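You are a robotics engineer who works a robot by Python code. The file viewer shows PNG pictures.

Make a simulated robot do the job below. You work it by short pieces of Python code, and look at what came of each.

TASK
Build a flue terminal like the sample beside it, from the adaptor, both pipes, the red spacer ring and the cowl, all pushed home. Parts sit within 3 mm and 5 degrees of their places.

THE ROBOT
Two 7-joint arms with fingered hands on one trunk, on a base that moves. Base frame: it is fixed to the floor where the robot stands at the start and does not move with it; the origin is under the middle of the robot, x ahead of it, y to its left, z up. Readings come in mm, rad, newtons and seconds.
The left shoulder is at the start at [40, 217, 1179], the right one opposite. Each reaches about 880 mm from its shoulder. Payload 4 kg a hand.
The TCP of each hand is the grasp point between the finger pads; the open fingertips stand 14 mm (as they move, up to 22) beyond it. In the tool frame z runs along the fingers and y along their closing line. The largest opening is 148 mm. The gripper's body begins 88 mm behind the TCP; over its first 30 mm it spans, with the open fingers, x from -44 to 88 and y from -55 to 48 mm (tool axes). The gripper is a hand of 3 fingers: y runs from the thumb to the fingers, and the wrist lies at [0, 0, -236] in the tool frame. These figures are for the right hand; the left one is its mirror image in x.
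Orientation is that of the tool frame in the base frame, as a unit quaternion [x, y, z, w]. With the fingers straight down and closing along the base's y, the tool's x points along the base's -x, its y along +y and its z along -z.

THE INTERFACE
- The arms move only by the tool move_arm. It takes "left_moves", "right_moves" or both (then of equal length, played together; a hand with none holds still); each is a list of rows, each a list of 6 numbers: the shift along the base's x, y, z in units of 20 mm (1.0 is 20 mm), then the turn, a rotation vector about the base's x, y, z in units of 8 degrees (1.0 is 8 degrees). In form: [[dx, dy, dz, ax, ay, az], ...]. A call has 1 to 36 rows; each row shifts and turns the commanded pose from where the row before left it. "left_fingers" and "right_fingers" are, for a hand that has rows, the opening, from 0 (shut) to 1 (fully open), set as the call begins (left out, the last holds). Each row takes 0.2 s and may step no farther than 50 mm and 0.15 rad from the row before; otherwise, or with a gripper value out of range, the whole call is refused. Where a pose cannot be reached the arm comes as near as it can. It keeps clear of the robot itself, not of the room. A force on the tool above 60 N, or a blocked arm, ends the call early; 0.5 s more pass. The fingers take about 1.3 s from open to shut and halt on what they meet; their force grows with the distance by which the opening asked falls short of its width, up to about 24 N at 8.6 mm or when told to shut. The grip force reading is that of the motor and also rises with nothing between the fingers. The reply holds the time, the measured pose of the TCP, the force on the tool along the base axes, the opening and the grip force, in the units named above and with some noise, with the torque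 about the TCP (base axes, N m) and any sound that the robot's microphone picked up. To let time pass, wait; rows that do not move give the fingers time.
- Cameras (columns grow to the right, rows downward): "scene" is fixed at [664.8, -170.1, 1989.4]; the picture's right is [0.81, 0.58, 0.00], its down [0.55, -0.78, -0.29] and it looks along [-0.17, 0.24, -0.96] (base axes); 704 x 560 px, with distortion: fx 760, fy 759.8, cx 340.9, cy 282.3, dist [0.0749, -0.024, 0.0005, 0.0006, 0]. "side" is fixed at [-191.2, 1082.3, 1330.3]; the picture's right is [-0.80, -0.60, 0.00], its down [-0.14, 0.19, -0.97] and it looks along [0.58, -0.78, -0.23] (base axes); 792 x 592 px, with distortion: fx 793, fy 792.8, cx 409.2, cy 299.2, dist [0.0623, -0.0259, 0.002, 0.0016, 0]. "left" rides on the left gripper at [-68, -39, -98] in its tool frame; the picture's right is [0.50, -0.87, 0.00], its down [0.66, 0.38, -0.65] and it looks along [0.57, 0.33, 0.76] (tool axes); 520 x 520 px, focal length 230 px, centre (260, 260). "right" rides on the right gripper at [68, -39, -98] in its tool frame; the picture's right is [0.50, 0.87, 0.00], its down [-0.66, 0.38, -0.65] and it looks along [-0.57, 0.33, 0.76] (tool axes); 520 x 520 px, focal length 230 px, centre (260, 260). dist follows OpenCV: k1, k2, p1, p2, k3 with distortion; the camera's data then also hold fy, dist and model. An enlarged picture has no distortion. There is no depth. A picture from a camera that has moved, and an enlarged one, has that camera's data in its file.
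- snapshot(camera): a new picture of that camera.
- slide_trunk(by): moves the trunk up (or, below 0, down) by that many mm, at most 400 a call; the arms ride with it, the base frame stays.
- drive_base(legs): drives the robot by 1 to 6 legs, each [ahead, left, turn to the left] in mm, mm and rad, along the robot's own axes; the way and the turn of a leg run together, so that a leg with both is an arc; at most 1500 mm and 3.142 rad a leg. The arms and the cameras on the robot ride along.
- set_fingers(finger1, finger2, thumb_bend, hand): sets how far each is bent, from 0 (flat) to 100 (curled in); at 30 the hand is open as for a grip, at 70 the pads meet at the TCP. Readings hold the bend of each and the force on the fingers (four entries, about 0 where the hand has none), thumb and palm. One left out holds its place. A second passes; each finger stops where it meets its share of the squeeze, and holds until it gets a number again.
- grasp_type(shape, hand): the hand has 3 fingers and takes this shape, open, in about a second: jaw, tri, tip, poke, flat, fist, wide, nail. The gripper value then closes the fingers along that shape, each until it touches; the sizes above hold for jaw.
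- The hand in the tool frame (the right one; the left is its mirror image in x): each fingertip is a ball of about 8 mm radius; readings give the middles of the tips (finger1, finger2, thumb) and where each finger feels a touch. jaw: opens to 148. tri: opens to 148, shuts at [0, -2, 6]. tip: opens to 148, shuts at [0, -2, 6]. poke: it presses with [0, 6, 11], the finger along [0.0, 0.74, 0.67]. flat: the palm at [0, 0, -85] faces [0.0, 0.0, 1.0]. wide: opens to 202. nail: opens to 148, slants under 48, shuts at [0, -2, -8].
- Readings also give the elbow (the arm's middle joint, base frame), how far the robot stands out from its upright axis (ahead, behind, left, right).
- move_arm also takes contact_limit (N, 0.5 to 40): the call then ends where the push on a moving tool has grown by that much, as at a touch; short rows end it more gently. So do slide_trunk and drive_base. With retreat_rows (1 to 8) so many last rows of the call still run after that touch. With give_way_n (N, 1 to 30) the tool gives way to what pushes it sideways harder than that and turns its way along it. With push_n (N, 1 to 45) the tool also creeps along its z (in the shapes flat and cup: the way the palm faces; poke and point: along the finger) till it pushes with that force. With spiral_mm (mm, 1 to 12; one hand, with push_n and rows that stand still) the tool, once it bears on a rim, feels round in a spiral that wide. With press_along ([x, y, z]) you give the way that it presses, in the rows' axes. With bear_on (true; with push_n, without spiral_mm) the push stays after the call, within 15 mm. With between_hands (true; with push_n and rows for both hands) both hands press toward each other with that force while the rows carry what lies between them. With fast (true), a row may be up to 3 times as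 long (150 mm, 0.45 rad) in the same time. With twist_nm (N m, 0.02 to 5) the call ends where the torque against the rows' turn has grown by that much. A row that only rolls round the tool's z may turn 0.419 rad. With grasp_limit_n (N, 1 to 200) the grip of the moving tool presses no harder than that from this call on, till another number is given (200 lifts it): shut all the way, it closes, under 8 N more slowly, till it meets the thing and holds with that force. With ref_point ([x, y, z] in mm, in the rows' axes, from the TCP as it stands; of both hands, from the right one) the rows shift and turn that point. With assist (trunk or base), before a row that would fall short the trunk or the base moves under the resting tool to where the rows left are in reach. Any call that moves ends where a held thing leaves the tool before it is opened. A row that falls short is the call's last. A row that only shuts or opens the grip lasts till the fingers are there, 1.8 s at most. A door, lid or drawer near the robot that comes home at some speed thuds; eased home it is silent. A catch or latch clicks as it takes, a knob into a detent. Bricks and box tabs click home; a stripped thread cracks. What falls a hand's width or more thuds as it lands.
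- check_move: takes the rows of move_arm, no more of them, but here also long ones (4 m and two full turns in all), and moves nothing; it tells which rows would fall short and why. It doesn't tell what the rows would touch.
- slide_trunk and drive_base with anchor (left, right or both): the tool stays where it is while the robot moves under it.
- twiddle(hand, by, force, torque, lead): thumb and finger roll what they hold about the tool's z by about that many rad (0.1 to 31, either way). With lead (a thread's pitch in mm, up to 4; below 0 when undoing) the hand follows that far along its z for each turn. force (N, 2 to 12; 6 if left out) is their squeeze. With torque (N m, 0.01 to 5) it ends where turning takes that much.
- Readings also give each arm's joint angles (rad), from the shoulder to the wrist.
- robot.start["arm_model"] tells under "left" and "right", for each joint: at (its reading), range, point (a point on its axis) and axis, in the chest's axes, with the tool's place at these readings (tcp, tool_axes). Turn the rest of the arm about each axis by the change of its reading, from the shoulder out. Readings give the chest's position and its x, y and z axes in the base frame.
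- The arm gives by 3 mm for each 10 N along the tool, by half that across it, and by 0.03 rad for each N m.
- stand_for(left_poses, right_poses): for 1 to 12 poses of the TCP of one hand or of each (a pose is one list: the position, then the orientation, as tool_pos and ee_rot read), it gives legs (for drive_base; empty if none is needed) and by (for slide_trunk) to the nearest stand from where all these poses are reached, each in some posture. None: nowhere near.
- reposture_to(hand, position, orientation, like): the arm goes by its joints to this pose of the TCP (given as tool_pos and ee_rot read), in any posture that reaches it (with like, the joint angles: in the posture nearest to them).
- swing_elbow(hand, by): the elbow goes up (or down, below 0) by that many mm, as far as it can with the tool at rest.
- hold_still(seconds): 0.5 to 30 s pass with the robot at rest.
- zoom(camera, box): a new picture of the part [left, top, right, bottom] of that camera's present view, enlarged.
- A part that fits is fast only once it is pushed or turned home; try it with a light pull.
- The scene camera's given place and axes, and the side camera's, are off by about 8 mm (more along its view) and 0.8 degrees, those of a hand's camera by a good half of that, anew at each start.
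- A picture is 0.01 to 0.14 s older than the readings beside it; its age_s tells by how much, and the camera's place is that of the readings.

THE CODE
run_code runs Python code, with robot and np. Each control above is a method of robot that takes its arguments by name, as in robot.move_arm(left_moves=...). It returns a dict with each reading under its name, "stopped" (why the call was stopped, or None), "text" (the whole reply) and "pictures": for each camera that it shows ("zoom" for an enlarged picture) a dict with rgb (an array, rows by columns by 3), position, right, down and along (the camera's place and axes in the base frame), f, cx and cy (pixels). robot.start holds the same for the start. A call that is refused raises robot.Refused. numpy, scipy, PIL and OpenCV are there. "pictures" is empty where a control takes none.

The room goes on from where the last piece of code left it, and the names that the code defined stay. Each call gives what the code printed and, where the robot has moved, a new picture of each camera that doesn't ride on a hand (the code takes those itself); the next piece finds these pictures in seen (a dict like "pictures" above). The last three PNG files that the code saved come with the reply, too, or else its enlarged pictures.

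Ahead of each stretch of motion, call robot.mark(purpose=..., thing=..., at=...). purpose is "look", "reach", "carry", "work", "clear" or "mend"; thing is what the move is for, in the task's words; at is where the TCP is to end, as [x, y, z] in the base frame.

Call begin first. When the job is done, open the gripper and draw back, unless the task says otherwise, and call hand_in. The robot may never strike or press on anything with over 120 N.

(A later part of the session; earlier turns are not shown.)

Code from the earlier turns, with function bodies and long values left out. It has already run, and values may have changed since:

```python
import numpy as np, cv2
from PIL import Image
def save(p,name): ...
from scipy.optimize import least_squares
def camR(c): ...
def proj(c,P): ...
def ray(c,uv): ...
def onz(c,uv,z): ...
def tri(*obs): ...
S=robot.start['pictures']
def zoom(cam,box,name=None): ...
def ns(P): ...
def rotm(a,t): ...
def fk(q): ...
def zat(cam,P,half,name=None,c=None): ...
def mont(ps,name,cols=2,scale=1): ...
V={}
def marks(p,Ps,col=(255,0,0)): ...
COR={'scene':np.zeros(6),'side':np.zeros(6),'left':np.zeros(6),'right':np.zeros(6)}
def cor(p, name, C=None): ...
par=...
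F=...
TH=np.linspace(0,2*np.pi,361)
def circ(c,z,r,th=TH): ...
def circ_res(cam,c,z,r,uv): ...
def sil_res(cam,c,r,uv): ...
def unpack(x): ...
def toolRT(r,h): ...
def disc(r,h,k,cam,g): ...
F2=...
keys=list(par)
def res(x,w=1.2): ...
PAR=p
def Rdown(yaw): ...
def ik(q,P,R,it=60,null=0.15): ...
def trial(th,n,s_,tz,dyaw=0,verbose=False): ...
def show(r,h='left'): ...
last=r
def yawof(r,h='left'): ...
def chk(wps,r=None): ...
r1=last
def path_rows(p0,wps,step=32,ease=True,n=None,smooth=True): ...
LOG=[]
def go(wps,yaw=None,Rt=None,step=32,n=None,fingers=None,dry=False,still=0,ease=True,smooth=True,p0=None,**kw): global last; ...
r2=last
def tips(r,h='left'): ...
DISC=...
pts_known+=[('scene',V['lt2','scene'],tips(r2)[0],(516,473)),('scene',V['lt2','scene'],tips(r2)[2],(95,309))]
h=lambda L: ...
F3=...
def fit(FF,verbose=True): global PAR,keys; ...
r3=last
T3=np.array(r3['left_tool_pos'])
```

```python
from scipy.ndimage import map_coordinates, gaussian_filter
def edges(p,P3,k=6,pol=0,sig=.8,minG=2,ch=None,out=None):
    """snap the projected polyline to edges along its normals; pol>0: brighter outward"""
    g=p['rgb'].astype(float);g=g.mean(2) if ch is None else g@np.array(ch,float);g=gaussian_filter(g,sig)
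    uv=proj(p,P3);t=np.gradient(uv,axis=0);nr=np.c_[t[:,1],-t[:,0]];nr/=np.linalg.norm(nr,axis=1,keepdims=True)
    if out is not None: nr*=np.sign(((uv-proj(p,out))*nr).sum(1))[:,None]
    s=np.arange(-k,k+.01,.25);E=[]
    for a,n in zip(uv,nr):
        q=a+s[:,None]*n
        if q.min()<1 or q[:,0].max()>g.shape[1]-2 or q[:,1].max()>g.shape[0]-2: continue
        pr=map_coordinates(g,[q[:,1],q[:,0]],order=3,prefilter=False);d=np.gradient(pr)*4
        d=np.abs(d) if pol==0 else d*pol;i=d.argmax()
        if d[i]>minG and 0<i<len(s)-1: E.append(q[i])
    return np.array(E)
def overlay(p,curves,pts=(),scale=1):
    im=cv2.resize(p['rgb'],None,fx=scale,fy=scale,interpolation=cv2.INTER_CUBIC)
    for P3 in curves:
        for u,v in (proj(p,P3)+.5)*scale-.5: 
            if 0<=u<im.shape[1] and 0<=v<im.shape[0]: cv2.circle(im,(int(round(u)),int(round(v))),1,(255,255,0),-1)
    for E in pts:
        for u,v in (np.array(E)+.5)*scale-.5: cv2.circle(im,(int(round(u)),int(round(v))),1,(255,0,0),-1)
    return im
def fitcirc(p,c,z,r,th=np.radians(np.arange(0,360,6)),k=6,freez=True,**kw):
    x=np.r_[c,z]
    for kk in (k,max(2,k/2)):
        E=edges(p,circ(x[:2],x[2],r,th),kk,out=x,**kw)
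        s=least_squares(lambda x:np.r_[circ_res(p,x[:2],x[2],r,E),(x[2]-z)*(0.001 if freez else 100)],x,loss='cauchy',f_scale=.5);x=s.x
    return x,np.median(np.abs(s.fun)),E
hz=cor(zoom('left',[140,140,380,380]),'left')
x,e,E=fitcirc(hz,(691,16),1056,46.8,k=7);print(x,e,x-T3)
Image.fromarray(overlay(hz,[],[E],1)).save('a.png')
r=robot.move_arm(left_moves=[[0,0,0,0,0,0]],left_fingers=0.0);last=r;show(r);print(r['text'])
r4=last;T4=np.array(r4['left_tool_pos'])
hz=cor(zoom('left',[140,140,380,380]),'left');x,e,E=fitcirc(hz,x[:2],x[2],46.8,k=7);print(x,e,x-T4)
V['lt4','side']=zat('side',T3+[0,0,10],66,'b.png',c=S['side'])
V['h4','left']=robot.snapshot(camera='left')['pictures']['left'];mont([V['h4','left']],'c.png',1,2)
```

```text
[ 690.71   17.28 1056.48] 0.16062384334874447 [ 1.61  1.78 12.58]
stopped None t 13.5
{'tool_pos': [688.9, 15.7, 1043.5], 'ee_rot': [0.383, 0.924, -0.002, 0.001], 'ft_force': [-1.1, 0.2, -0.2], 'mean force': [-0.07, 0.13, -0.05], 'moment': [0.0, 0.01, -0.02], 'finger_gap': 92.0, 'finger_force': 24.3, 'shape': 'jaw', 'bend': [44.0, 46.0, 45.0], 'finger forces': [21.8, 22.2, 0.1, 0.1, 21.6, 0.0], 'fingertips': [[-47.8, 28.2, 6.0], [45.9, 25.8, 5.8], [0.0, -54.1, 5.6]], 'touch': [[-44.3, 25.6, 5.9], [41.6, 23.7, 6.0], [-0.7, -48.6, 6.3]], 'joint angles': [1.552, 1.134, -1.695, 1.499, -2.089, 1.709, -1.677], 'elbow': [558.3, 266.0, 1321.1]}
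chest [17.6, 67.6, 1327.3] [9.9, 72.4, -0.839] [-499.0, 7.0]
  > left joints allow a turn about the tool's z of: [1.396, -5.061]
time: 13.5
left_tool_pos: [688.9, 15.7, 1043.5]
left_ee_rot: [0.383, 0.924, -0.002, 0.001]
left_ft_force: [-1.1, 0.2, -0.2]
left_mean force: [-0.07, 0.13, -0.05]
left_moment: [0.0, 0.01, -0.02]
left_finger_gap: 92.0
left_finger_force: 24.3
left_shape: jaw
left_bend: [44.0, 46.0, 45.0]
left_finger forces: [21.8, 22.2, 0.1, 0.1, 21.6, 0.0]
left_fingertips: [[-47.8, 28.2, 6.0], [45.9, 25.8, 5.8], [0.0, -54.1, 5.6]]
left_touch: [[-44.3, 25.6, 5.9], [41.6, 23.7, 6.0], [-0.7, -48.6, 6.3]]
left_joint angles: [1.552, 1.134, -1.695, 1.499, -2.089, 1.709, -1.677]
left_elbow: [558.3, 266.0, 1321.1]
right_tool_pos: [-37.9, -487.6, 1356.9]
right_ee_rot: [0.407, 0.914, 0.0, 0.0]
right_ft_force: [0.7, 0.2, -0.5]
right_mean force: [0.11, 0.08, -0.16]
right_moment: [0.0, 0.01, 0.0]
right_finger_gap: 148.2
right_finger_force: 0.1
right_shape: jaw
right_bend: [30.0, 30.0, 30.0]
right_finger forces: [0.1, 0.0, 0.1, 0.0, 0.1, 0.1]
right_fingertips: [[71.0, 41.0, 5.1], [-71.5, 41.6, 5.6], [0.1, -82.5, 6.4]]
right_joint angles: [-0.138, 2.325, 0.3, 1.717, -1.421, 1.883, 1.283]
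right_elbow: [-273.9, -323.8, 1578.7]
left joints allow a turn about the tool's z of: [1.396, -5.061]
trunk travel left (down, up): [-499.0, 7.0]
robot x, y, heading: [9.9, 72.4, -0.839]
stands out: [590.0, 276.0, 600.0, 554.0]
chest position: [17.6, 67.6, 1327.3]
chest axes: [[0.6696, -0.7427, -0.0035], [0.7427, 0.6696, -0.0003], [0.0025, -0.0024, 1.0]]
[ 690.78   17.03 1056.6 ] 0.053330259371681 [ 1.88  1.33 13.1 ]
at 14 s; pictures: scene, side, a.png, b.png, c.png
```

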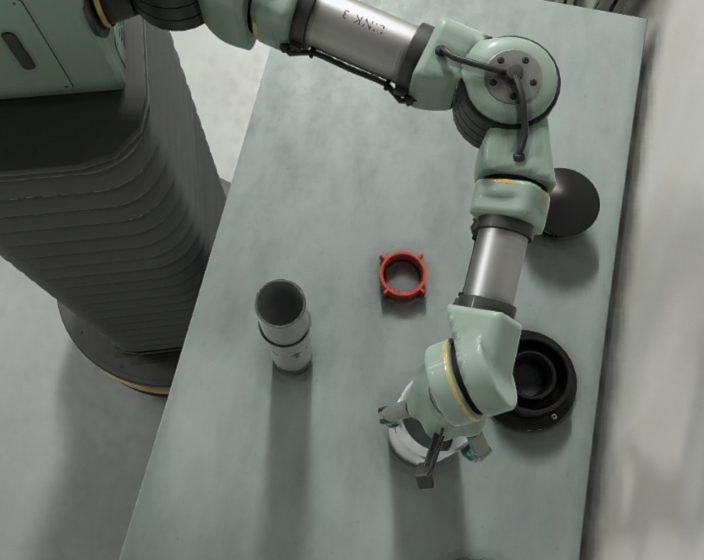

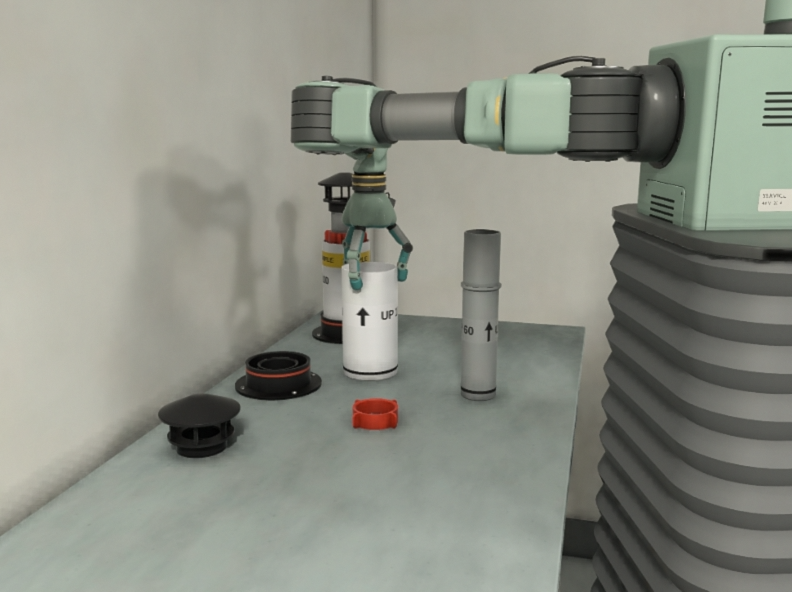

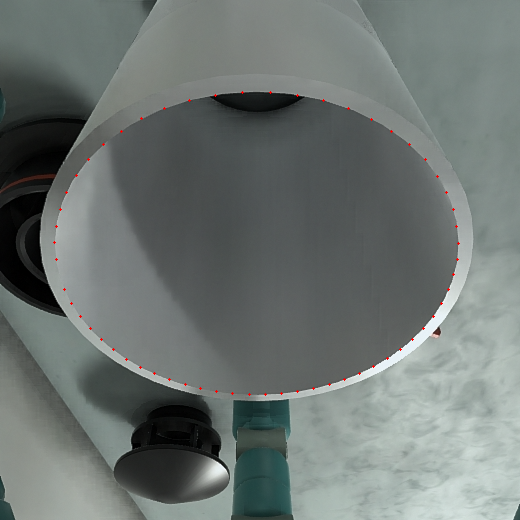

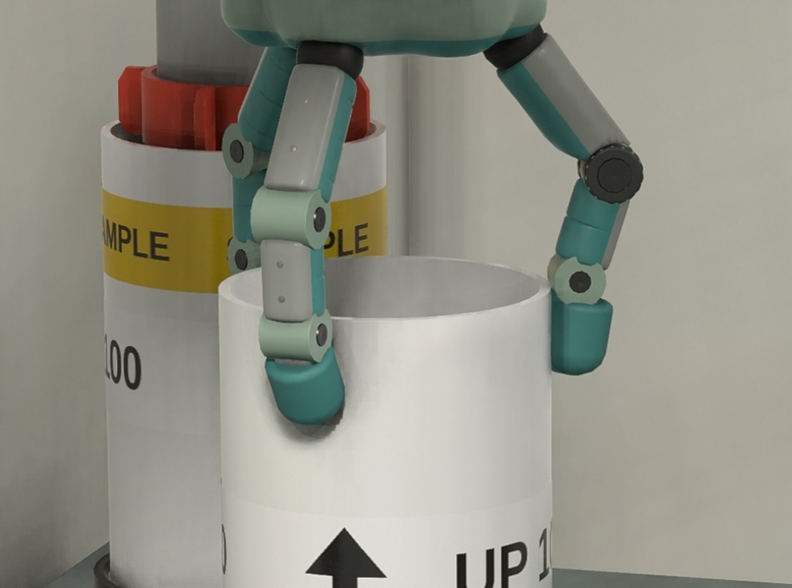

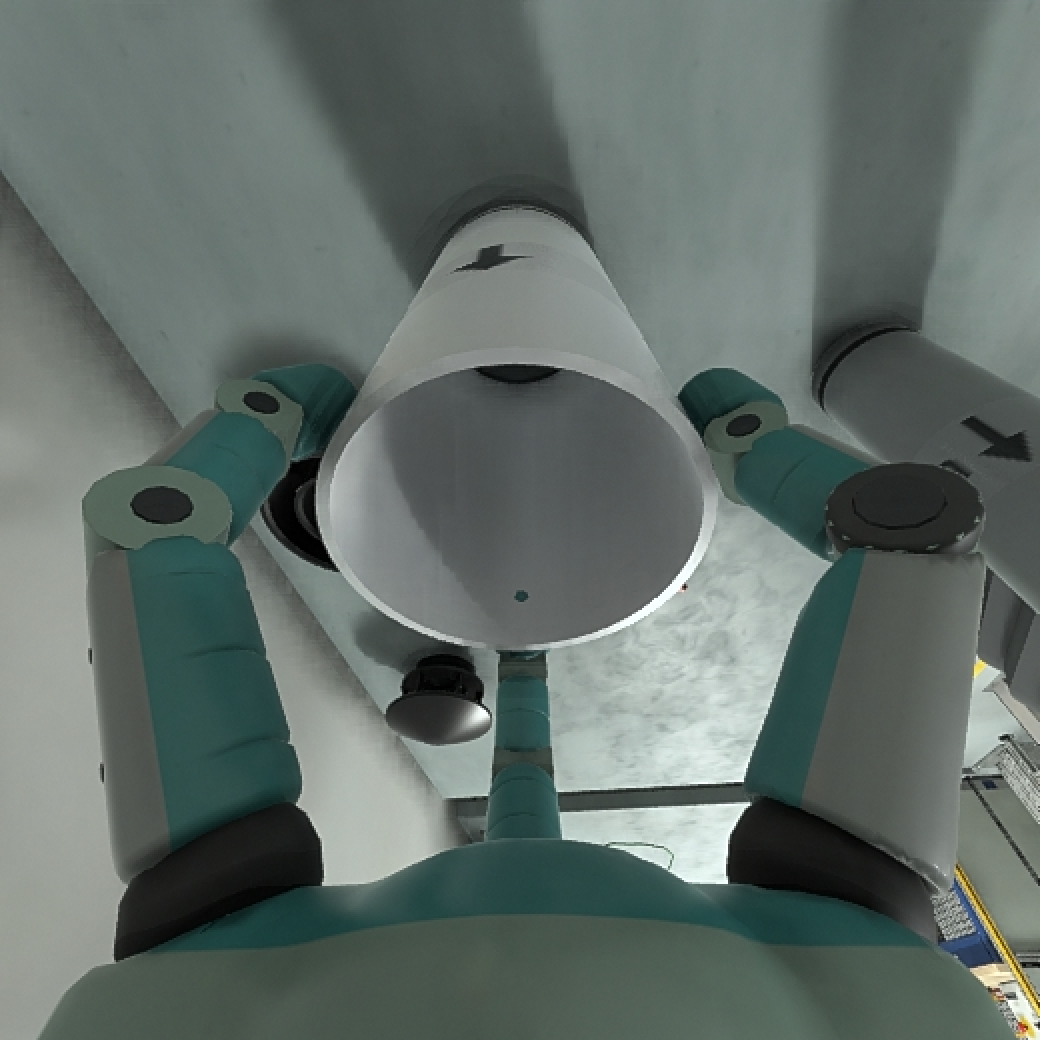

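```python
robot.mark(purpose='carry',thing='outer pipe',at=[771.4,168,1050.5])
R4,_=toolRT(r4,'left')
go([(689.5,17,1075),(705,45,1110),(755,138,1112),(771.4,168,1097)],step=18,still=2)
r5=last;T5=np.array(r5['left_tool_pos'])
V['a5','side']=zat('side',(773,168,905),66,'a.png',c=S['side'])
V['a5','scene']=zat('scene',(773,168,905),64,'b.png',c=cor(S['scene'],'scene'))
V['t5','side']=zat('side',T5,66,c=S['side'])
V['a5','left']=zoom('left',[190,50,330,190],'c.png')
V['t5','left']=zoom('left',[140,140,380,380])
```

```text
stopped None t 17.5
{'tool_pos': [772.6, 168.2, 1095.7], 'ee_rot': [0.38, 0.925, 0.0, 0.002], 'ft_force': [-0.6, 0.4, -2.8], 'mean force': [0.25, 0.29, -2.66], 'moment': [-0.02, -0.01, -0.01], 'finger_gap': 92.0, 'finger_force': 24.2, 'shape': 'jaw', 'bend': [44.0, 46.0, 45.0], 'finger forces': [22.8, 21.2, 0.0, 0.0, 21.3, 0.1], 'fingertips': [[-48.3, 27.8, 6.1], [45.9, 25.8, 5.8], [0.0, -54.1, 5.6]], 'touch': [[-45.3, 25.3, 5.9], [41.1, 23.8, 5.6], [-1.6, -48.8, 5.7]], 'joint angles': [1.724, 1.318, -1.761, 1.197, -2.115, 1.866, -2.232], 'elbow': [537.2, 328.5, 1341.2]}
chest [18.4, 70.0, 1326.7] [9.9, 72.3, -0.839] [-499.0, 7.0]
  > left joints allow a turn about the tool's z of: [0.698, -5.411]
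at 18 s; pictures: scene, side, a.png, b.png, c.png
```

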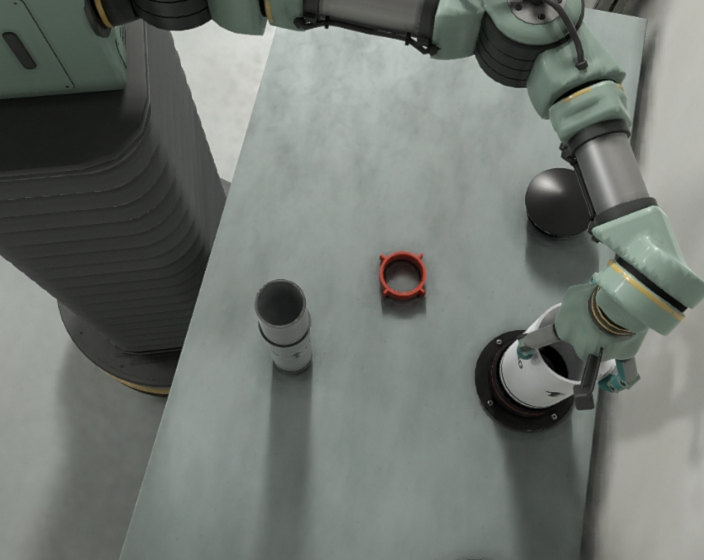

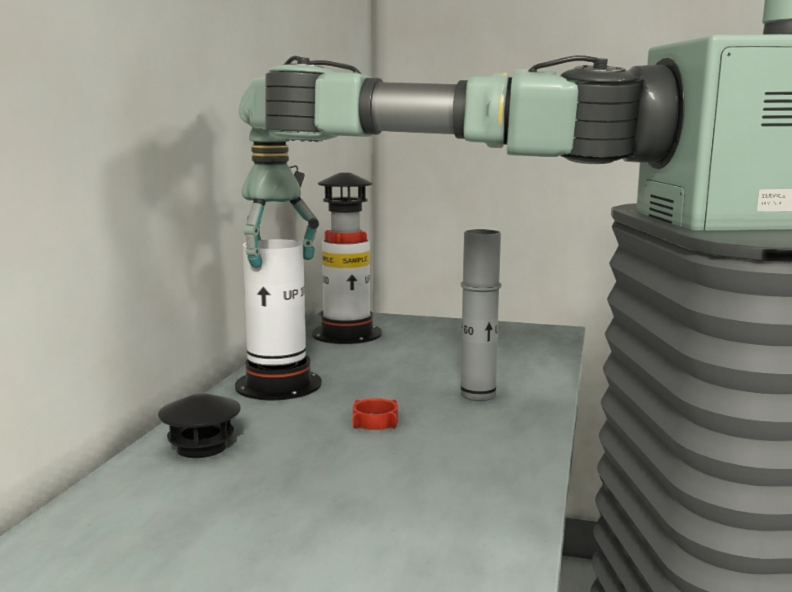

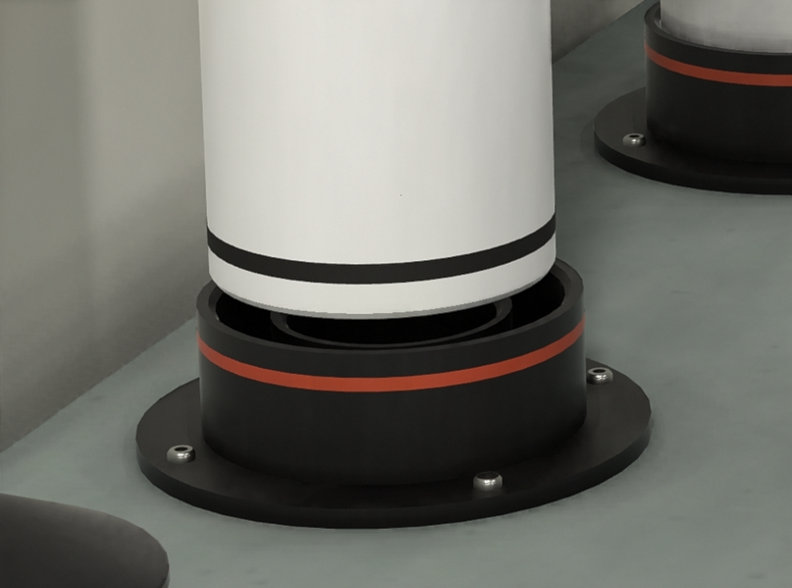

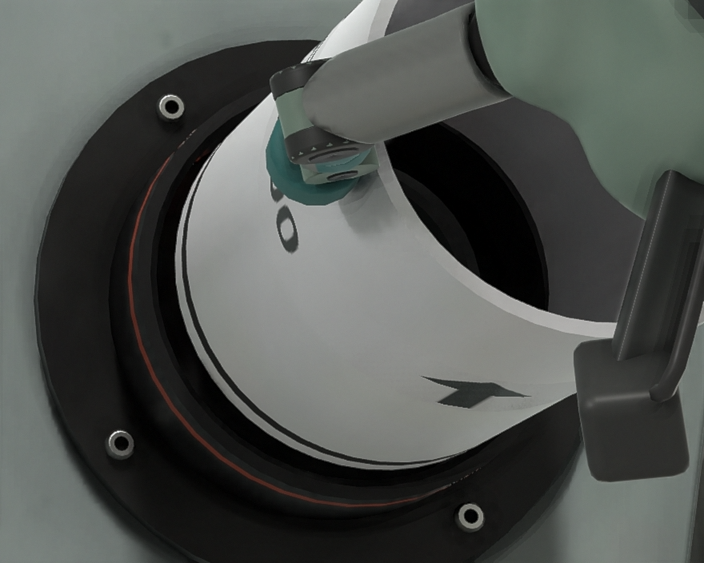

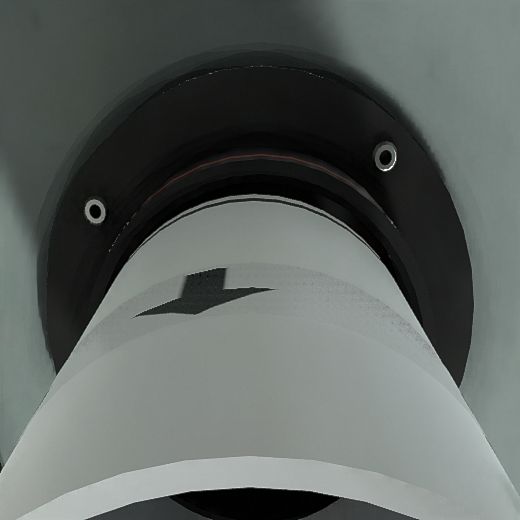

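```python
def facing(p,c,half,n=40):
    a=np.arctan2(p['position'][1]-c[1],p['position'][0]-c[0]);return a+np.radians(np.linspace(-half,half,n))
def snapc(p,c,z,r,half,k,pol=0,ch=None,minG=2):
    return edges(p,circ(c,z,r,facing(p,c,half)),k,pol=pol,ch=ch,minG=minG,out=np.r_[c,z])
def sil_edges(p,c,r,z0,z1,k=6,n=14,minG=1.5):
    w=np.array(c)-p['position'][:2];d=np.linalg.norm(w);w/=d;t=np.array([-w[1],w[0]]);E=[]
    for sg in (1,-1):
        xy=np.array(c)-w*r*r/d+sg*t*r*np.sqrt(1-(r/d)**2)
        e=edges(p,np.c_[np.tile(xy,(n,1)),np.linspace(z0,z1,n)],k,minG=minG)
        if len(e):E.append(e)
    return np.vstack(E)
def mfit(specs,c,z,ks=(10,5,3),name=None):
    # specs: (picture, dz, r, half or (z0,z1), pol, ch)
    x=np.r_[c,z].astype(float)
    for k in ks:
        Es=[sil_edges(p,x[:2],r,x[2]+hf[0],x[2]+hf[1],k) if isinstance(hf,tuple) else snapc(p,x[:2],x[2]+dz,r,hf,k,pol,ch) for p,dz,r,hf,pol,ch in specs]
        f=lambda x:[sil_res(p,x[:2],r,E) if isinstance(hf,tuple) else circ_res(p,x[:2],x[2]+dz,r,E) for (p,dz,r,hf,pol,ch),E in zip(specs,Es) if len(E)]
        s=least_squares(lambda x:np.concatenate(f(x)+[[(x[2]-z)*.01]]),x,loss='cauchy',f_scale=.7);x=s.x
    print(x,[(len(a),round(float(np.median(a)),2),round(float(np.median(np.abs(a))),2)) for a in f(x)])
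    if name: mont([overlay(sp[0],[],[E]) for sp,E in zip(specs,Es)],name)
    return x
sd,sc,hl=cor(V['a5','side'],'side'),cor(V['a5','scene'],'scene'),cor(V['a5','left'],'left')
RED=[1,-.5,-.5]
A=mfit([(sd,38.1,55.6,70,1,RED),(sc,38.1,55.6,55,1,RED),(sd,0,55.6,(10,30),0,None)],(773.5,168.3),858.1,name='a.png')
B=mfit([(sd,10.7,50,70,1,None),(sc,10.7,50,55,1,None),(sd,0,50,(18,40),0,None)],(776.5,169),910.5,name='b.png')
print(B-A)
Tp=mfit([(cor(V['t5','side'],'side'),0,50,(-70,-40),0,None)],(775,169),1108.5)
x,e,E=fitcirc(cor(V['t5','left'],'left'),T5[:2]+[1.8,1.3],T5[2]+13,46.8,k=7);print(x,x-T5)
Image.fromarray(overlay(hl,[circ(A[:2],A[2]+38.1,55.6,TH[::4]),circ(A[:2],A[2]+5.1,74.9,TH[::4]),circ(B[:2],B[2]+10.7,50,TH[::4])],[],2)).save('c.png')
```

```text
[773.5  167.63 857.65] [(40, -0.11, 0.5), (40, 0.7, 0.7), (19, -0.05, 1.24)]
[774.93 169.27 911.03] [(40, 0.0, 0.25), (40, 1.12, 1.12), (28, 0.24, 0.49)]
[ 1.43  1.65 53.38]
[ 772.77  170.9  1108.5 ] [(28, 0.0, 0.25)]
[ 774.47  169.59 1110.12] [ 1.87  1.39 14.42]
at 18 s; pictures: a.png, b.png, c.png
```

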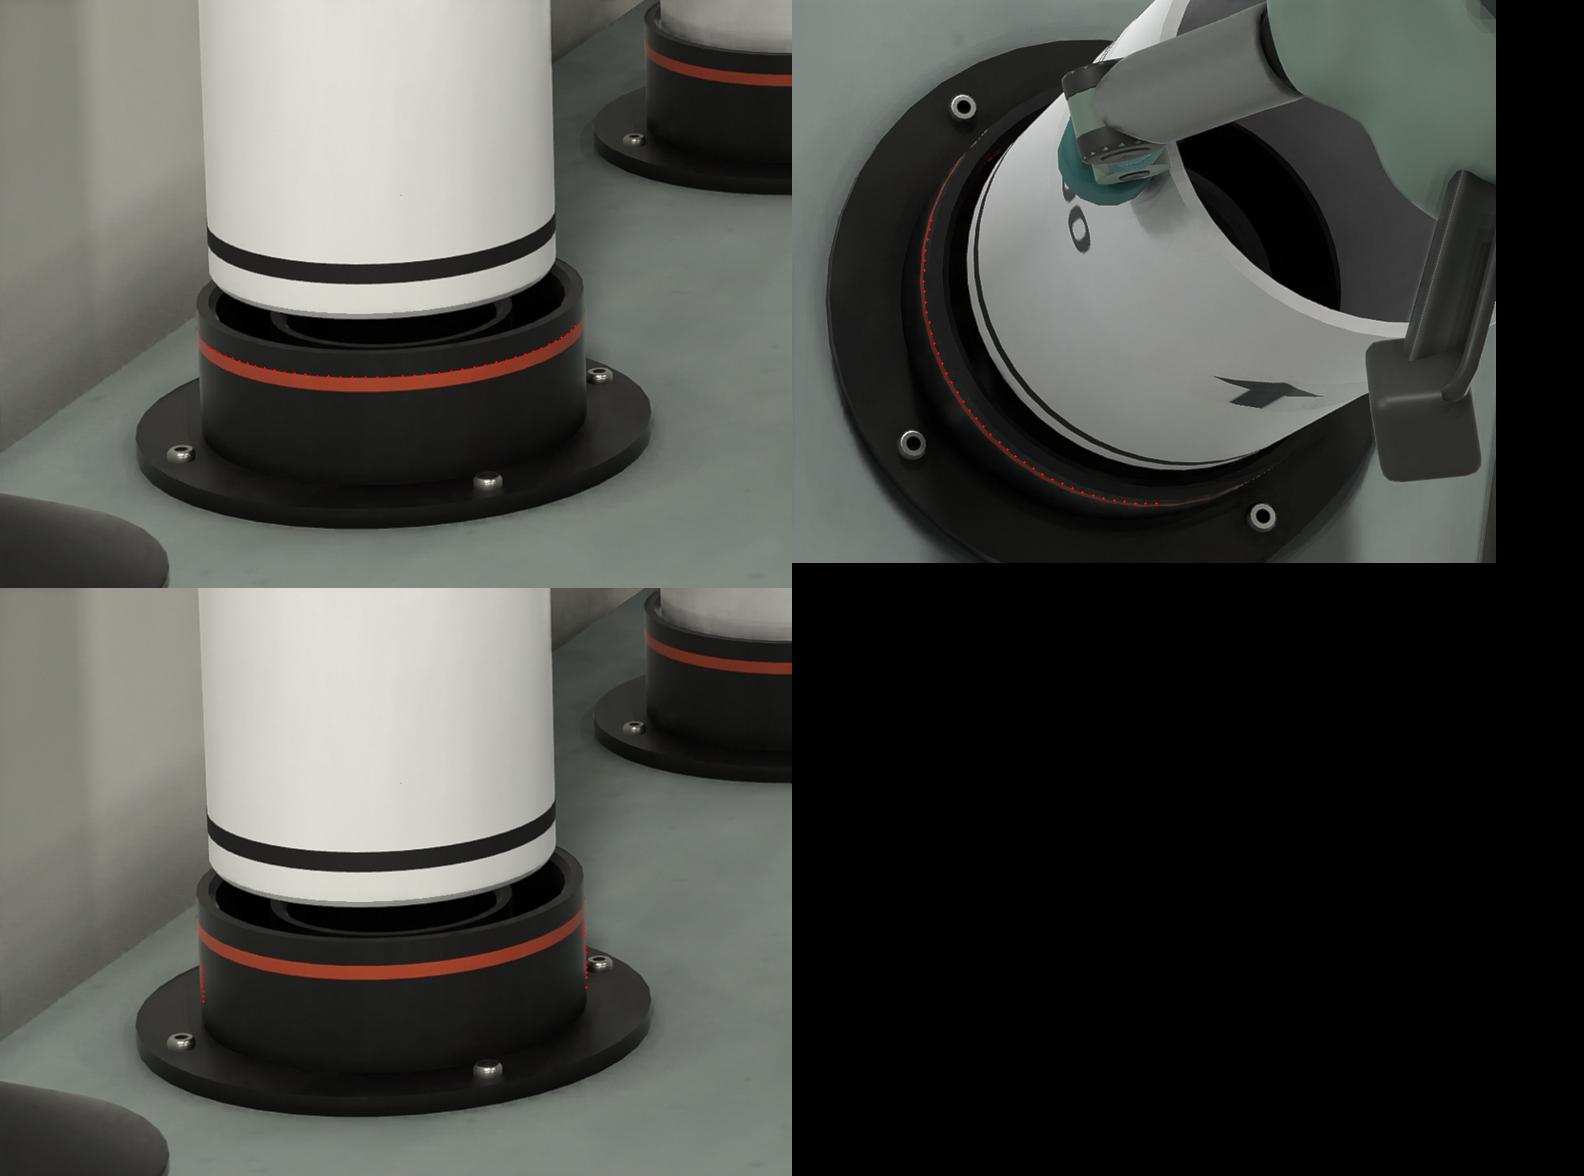

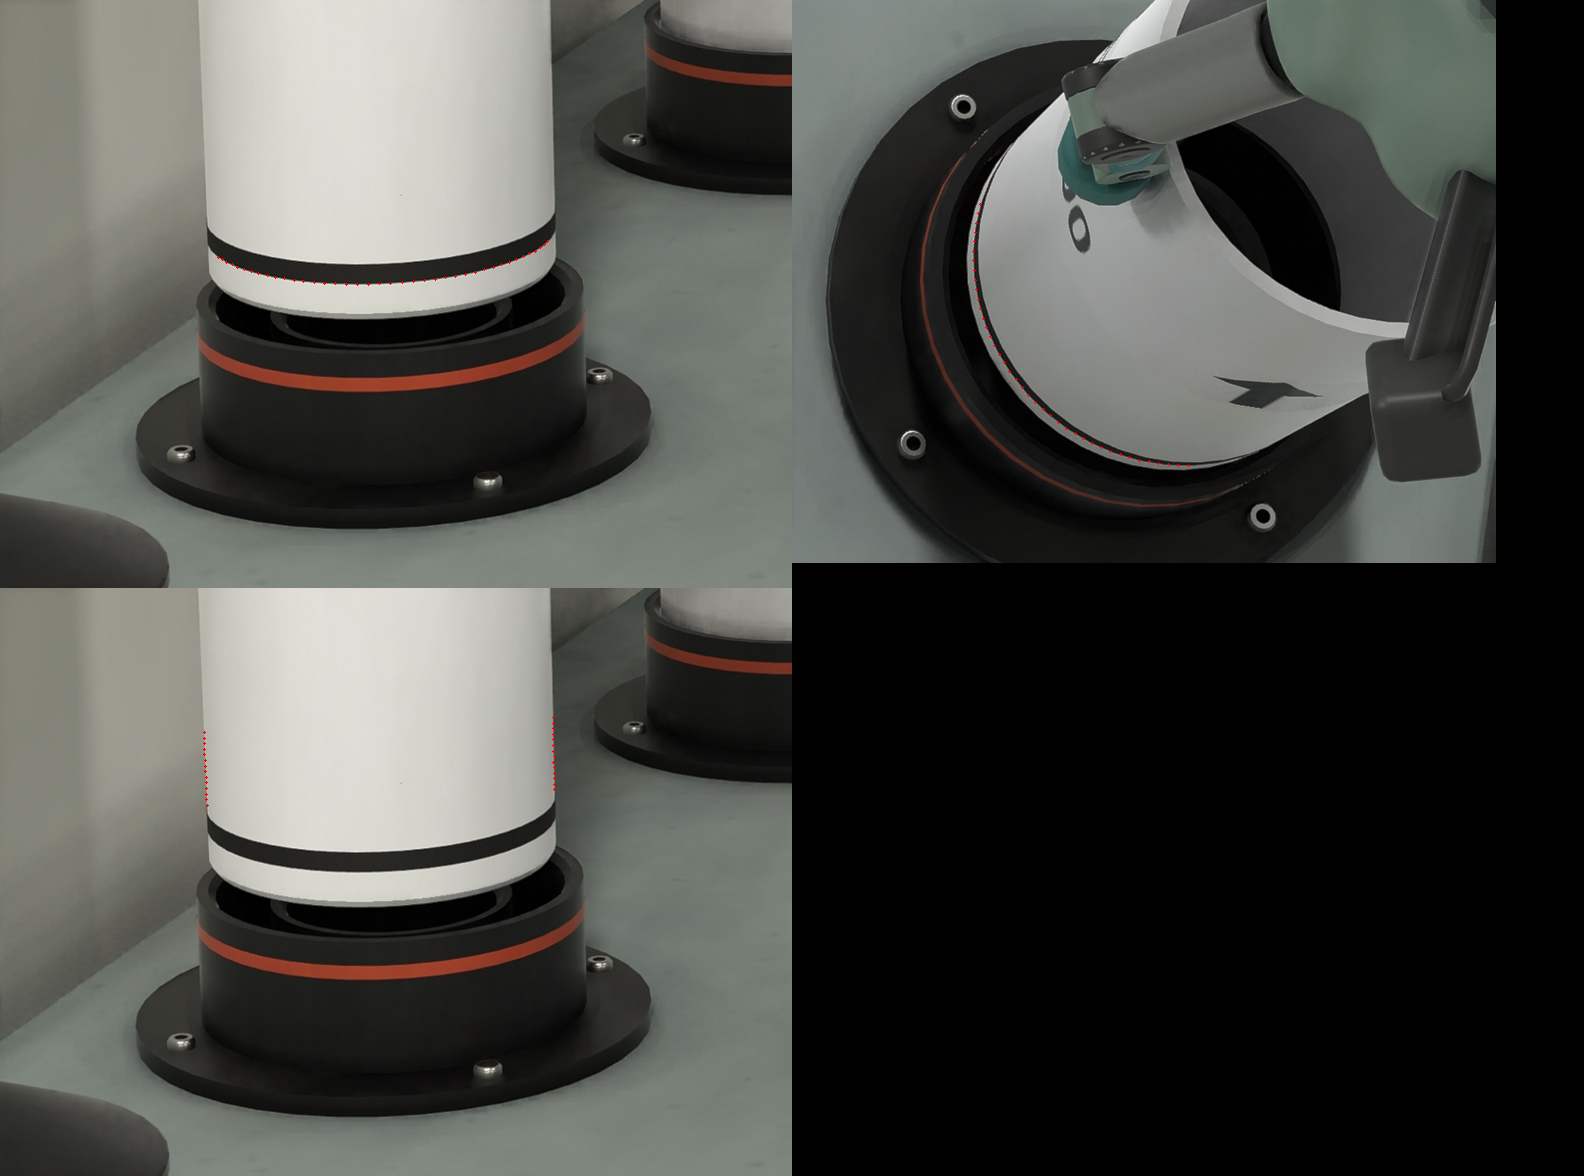

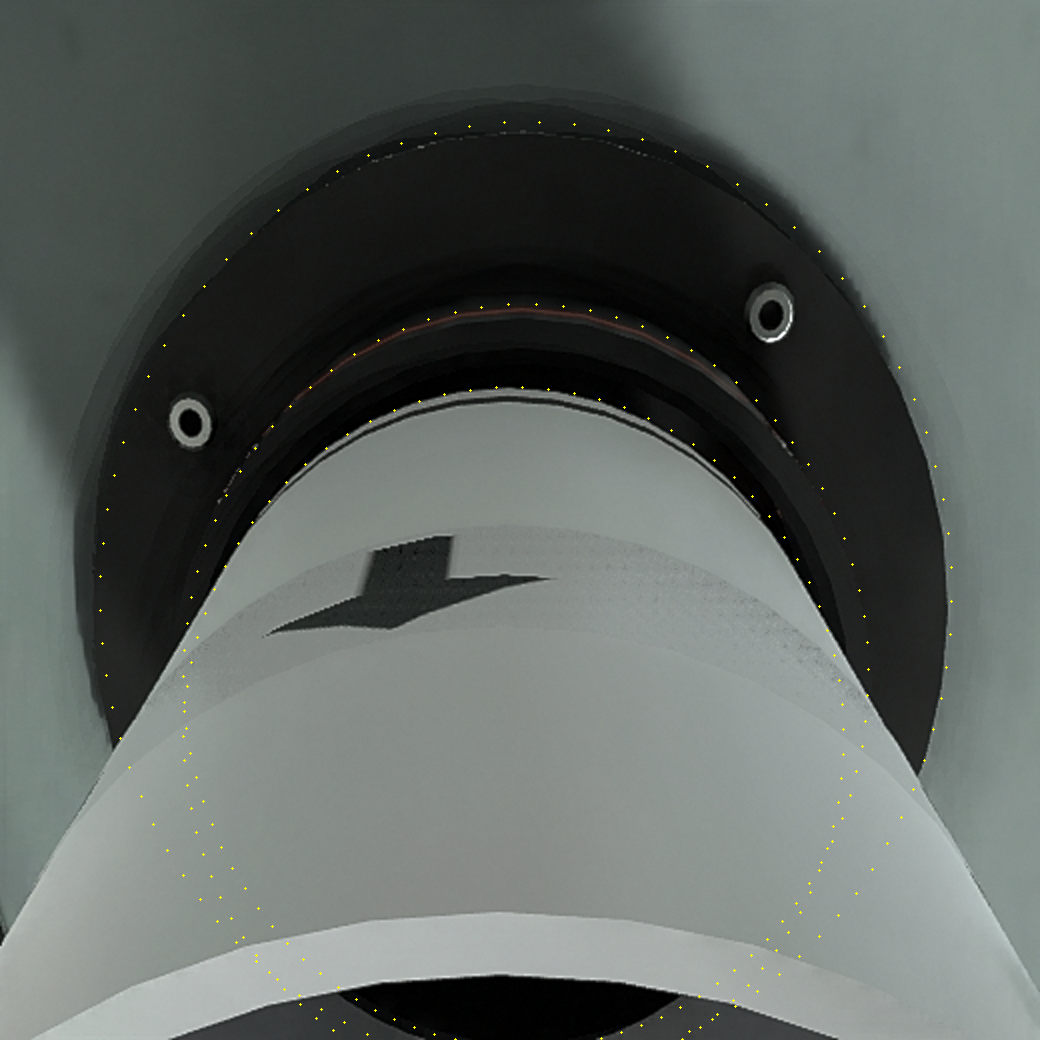

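```python
def mv(rows,**kw):
    global last
    rows=np.array(rows,float)
    if rows.shape[1]==3: rows=np.c_[rows,np.zeros((len(rows),3))]
    rows=rows/[20,20,20,8,8,8]
    last=robot.move_arm(left_moves=rows.tolist(),**kw);LOG.append(last);show(last);return last
robot.mark(purpose='carry',thing='outer pipe',at=[771.2,166.5,1049.3])
mv([[-.8,-.9,-2],[-.6,-.8,-2.5]]+[[0,0,-3]]*3+[[0,0,-4]]*8,contact_limit=10)
V['a6','side']=zat('side',(773,168,905),66,'a.png',c=S['side'])
```

```text
stopped None t 20.7
{'tool_pos': [771.0, 166.3, 1053.1], 'ee_rot': [0.38, 0.925, 0.001, 0.002], 'ft_force': [0.1, 0.9, -1.4], 'moment': [0.08, -0.03, 0.02], 'finger_gap': 92.0, 'finger_force': 24.1, 'shape': 'jaw', 'bend': [44.0, 46.0, 45.0], 'finger forces': [22.9, 21.8, 0.0, 0.0, 20.5, 0.0], 'fingertips': [[-48.3, 27.8, 6.1], [45.9, 25.8, 5.8], [0.0, -54.1, 5.6]], 'touch': [[-43.8, 25.2, 5.4], [40.7, 24.1, 5.5], [-1.1, -49.7, 5.2]], 'joint angles': [1.597, 1.312, -1.745, 1.201, -2.039, 1.716, -2.155], 'elbow': [540.2, 326.5, 1326.5]}
chest [18.5, 70.0, 1326.8] [9.9, 72.4, -0.839] [-499.0, 7.0]
  > left joints allow a turn about the tool's z of: [0.873, -5.236]
at 21 s; pictures: scene, side, a.png
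```

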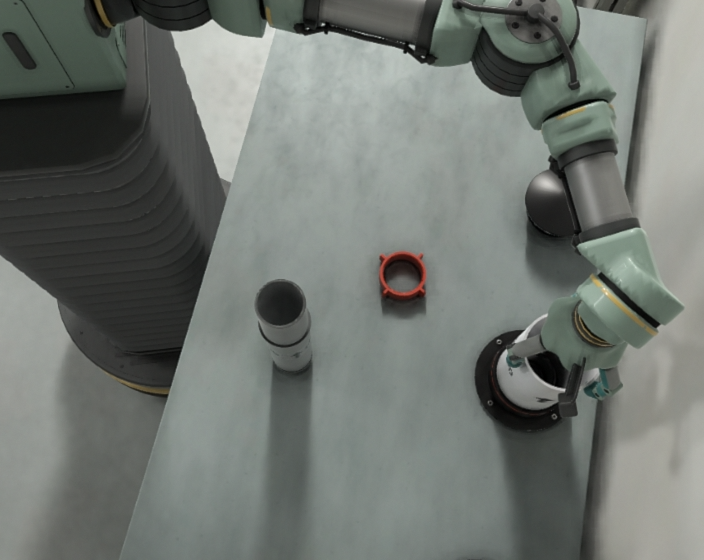

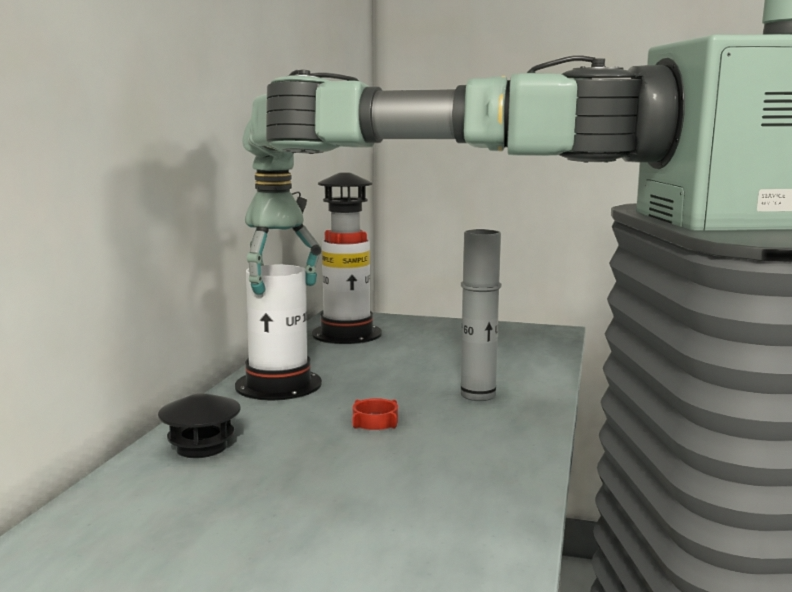

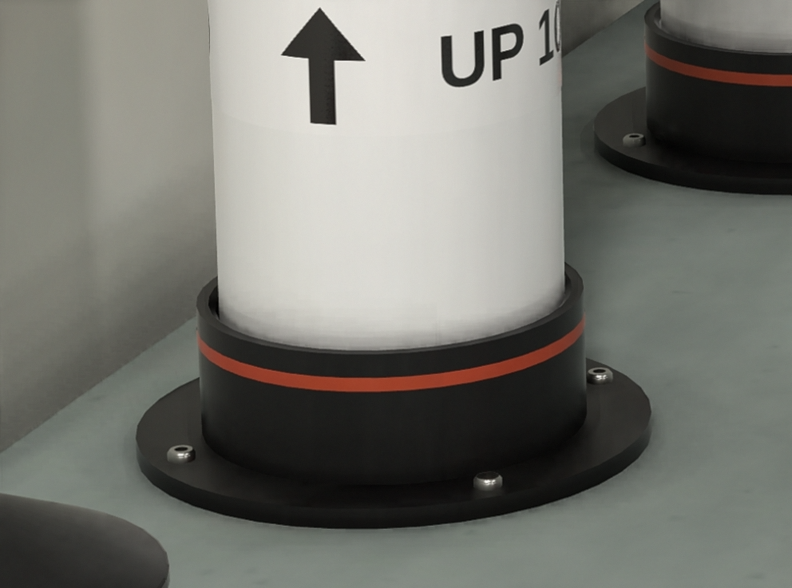

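```python
robot.mark(purpose='work',thing='outer pipe',at=[771.0,166.3,1049])
mv([[0,0,0]]*6,push_n=25)
V['t7','side']=zat('side',(773,168,1063),66,'a.png',c=S['side'])
V['t7','left']=zoom('left',[140,140,380,380])
T7=np.array(last['left_tool_pos'])
x,e,E=fitcirc(cor(V['t7','left'],'left'),T7[:2]+[1.8,1.3],T7[2]+13,46.8,k=7);print(x,x-T7)
def height(p,c,r,z,half=60,k=10,pol=0,ch=None,back=False):
    for kk in (k,4):
        th=facing(p,c,half)+(np.pi if back else 0)
        E=edges(p,circ(c,z,r,th),kk,pol=pol,ch=ch,out=np.r_[c,z])
        s=least_squares(lambda x:circ_res(p,np.array(c),x[0],r,E),[z],loss='cauchy',f_scale=.7);z=s.x[0]
    return z,len(E),np.median(np.abs(s.fun)),E
p=cor(V['t7','side'],'side');o=height(p,A[:2],50,1063,half=50,back=True);print(o[:3],o[0]-A[2])
Image.fromarray(overlay(p,[circ(A[:2],A[2]+205.1,50,TH[::6])],[o[3]])).save('a.png')
```

```text
stopped None t 22.2
{'tool_pos': [770.8, 166.9, 1048.9], 'ee_rot': [0.381, 0.925, 0.0, 0.005], 'ft_force': [1.0, 5.4, 21.9], 'mean force': [1.56, 3.75, 13.55], 'moment': [0.11, 0.15, -0.08], 'finger_gap': 90.5, 'finger_force': 24.1, 'shape': 'jaw', 'bend': [44.0, 46.0, 46.0], 'finger forces': [23.4, 24.2, 0.0, 0.0, 19.5, 0.1], 'fingertips': [[-48.7, 29.0, 6.3], [45.8, 28.1, 6.1], [-0.4, -52.2, 6.5]], 'touch': [[-44.1, 26.4, 5.9], [41.9, 25.8, 6.2], [-1.0, -47.6, 6.0]], 'joint angles': [1.576, 1.302, -1.738, 1.178, -2.023, 1.693, -2.157], 'elbow': [538.4, 323.9, 1323.5]}
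chest [13.3, 70.2, 1328.7] [9.9, 72.4, -0.839] [-499.0, 7.0]
  > left joints allow a turn about the tool's z of: [0.873, -5.236]
  > heard: snap
[ 774.01  167.86 1063.07] [ 3.21  0.96 14.17]
(np.float64(1062.2026122300683), 33, np.float64(0.23360703268419153)) 204.55160463893742
at 22 s; pictures: scene, side, a.png
```

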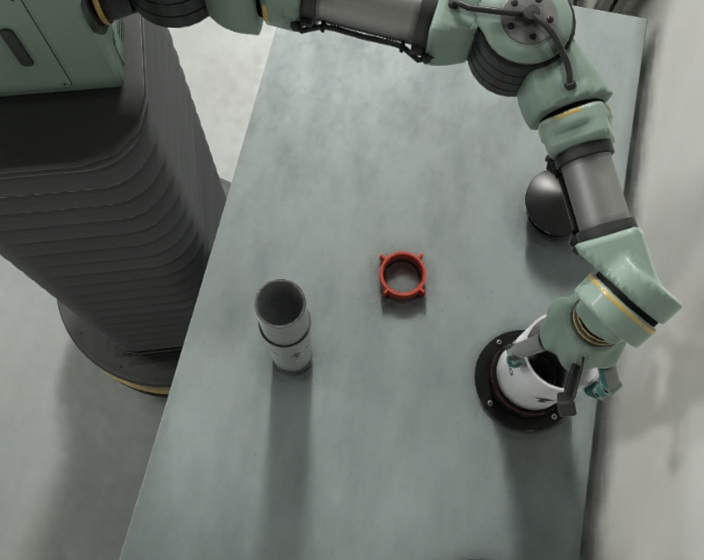

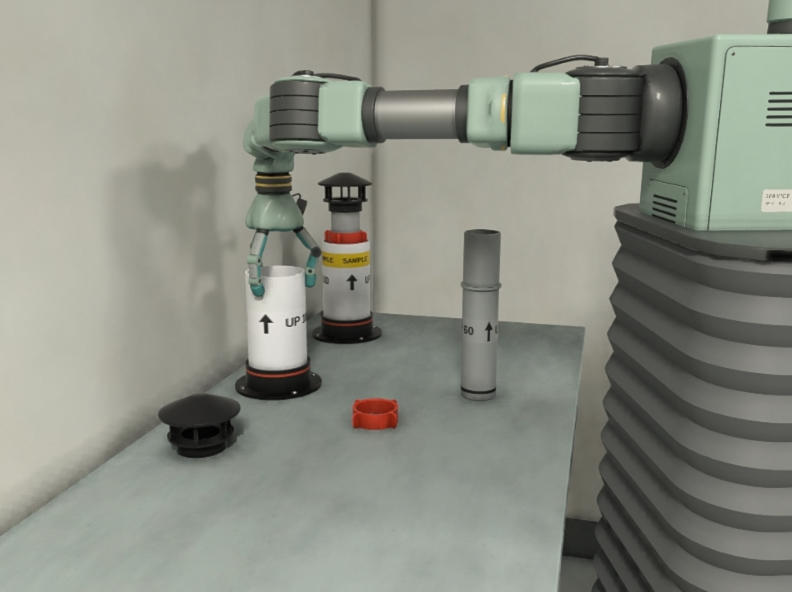

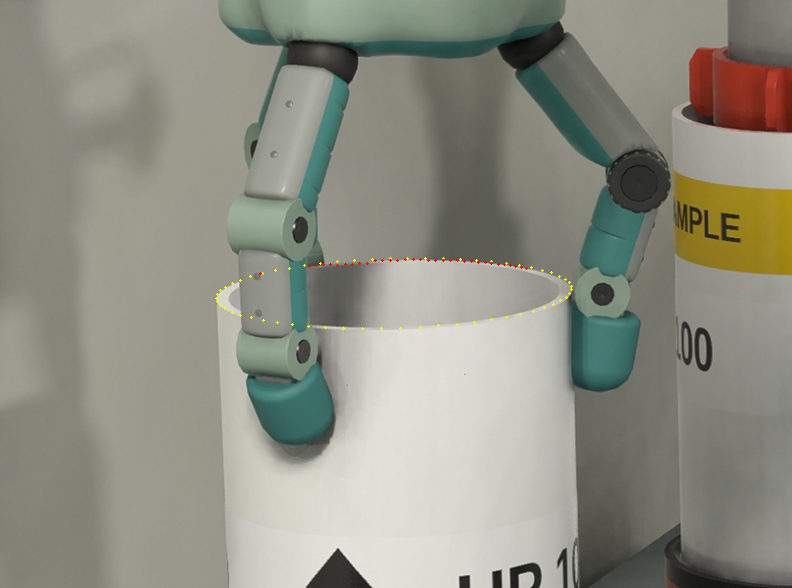

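```python
robot.mark(purpose='work',thing='outer pipe',at=[771.0,166.5,1051])
mv([[0,0,1]]*4+[[0,0,0]]*3)
```

```text
stopped None t 23.7
{'tool_pos': [770.9, 166.8, 1049.2], 'ee_rot': [0.382, 0.924, 0.0, 0.004], 'ft_force': [-0.3, 4.8, 13.6], 'mean force': [0.55, 4.97, 14.47], 'moment': [0.08, 0.08, -0.06], 'finger_gap': 90.5, 'finger_force': 24.2, 'shape': 'jaw', 'bend': [44.0, 46.0, 46.0], 'finger forces': [23.3, 24.1, 0.0, 0.1, 20.0, 0.0], 'fingertips': [[-47.6, 28.5, 6.2], [45.8, 28.1, 6.1], [-0.4, -52.2, 6.5]], 'touch': [[-43.9, 27.2, 6.5], [42.6, 26.2, 6.6], [-0.7, -47.9, 5.8]], 'joint angles': [1.58, 1.306, -1.738, 1.183, -2.028, 1.7, -2.157], 'elbow': [542.5, 323.9, 1321.8]}
chest [15.4, 69.6, 1327.9] [9.9, 72.3, -0.839] [-499.0, 7.0]
  > left joints allow a turn about the tool's z of: [0.873, -5.236]
at 24 s; pictures: scene, side
```

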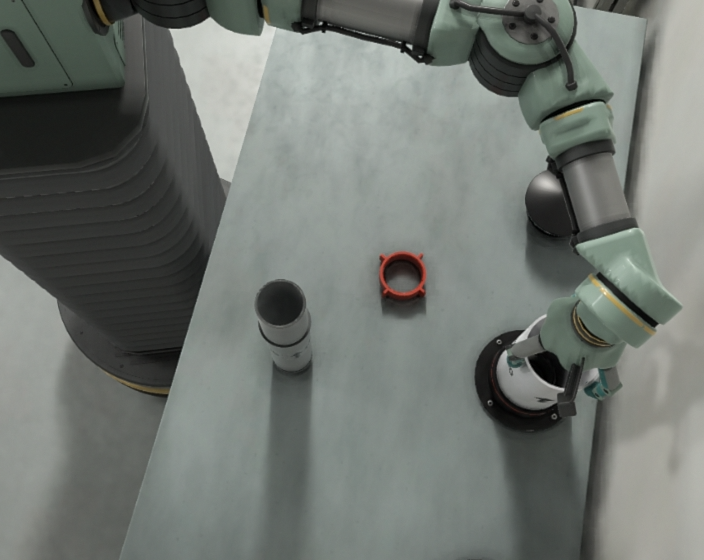

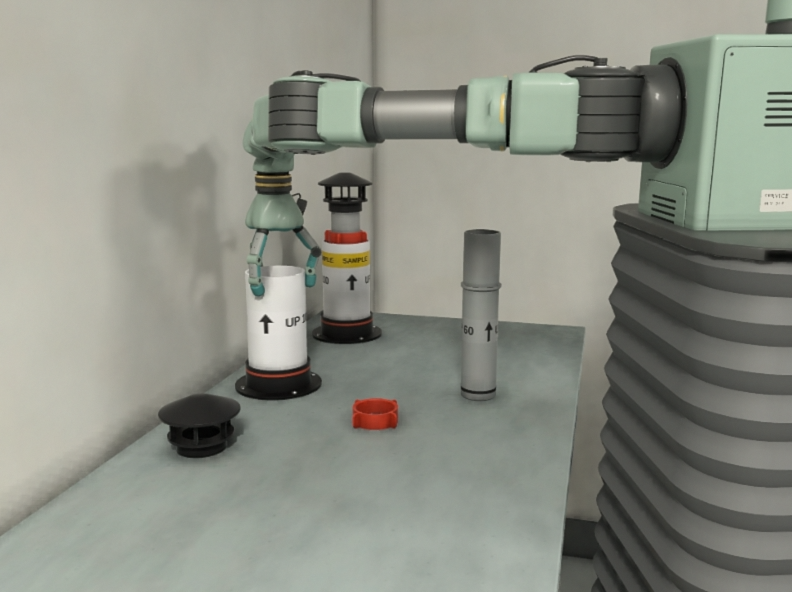

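```python
mv([[0,0,2.3]]*5+[[0,0,0]]*3)
T8=np.array(last['left_tool_pos'])
p=cor(zat('side',(773,168,1063),66,c=S['side']),'side');o=height(p,A[:2],50,1063,half=50,back=True);print(o[:3],o[0]-A[2])
```

```text
stopped None t 25.4
{'tool_pos': [772.2, 165.6, 1052.3], 'ee_rot': [0.382, 0.924, 0.0, 0.001], 'ft_force': [-0.7, -0.4, -6.4], 'mean force': [-0.16, 0.32, -5.96], 'moment': [-0.01, 0.04, 0.0], 'finger_gap': 91.1, 'finger_force': 24.1, 'shape': 'jaw', 'bend': [44.0, 46.0, 46.0], 'finger forces': [22.5, 21.2, 0.0, 0.1, 21.0, 0.1], 'fingertips': [[-49.5, 29.4, 6.3], [45.8, 27.0, 6.7], [0.1, -53.8, 6.1]], 'touch': [[-44.7, 26.5, 6.3], [41.0, 25.2, 6.2], [-1.0, -49.4, 6.2]], 'joint angles': [1.59, 1.312, -1.738, 1.203, -2.039, 1.716, -2.154], 'elbow': [537.7, 328.1, 1325.1]}
chest [17.4, 69.8, 1326.4] [9.9, 72.3, -0.839] [-499.0, 7.0]
  > left joints allow a turn about the tool's z of: [0.873, -5.236]
(np.float64(1062.9024680431644), 33, np.float64(0.2621495931376612)) 205.25146045203348
at 25 s; pictures: scene, side, 086_zoom.png
```

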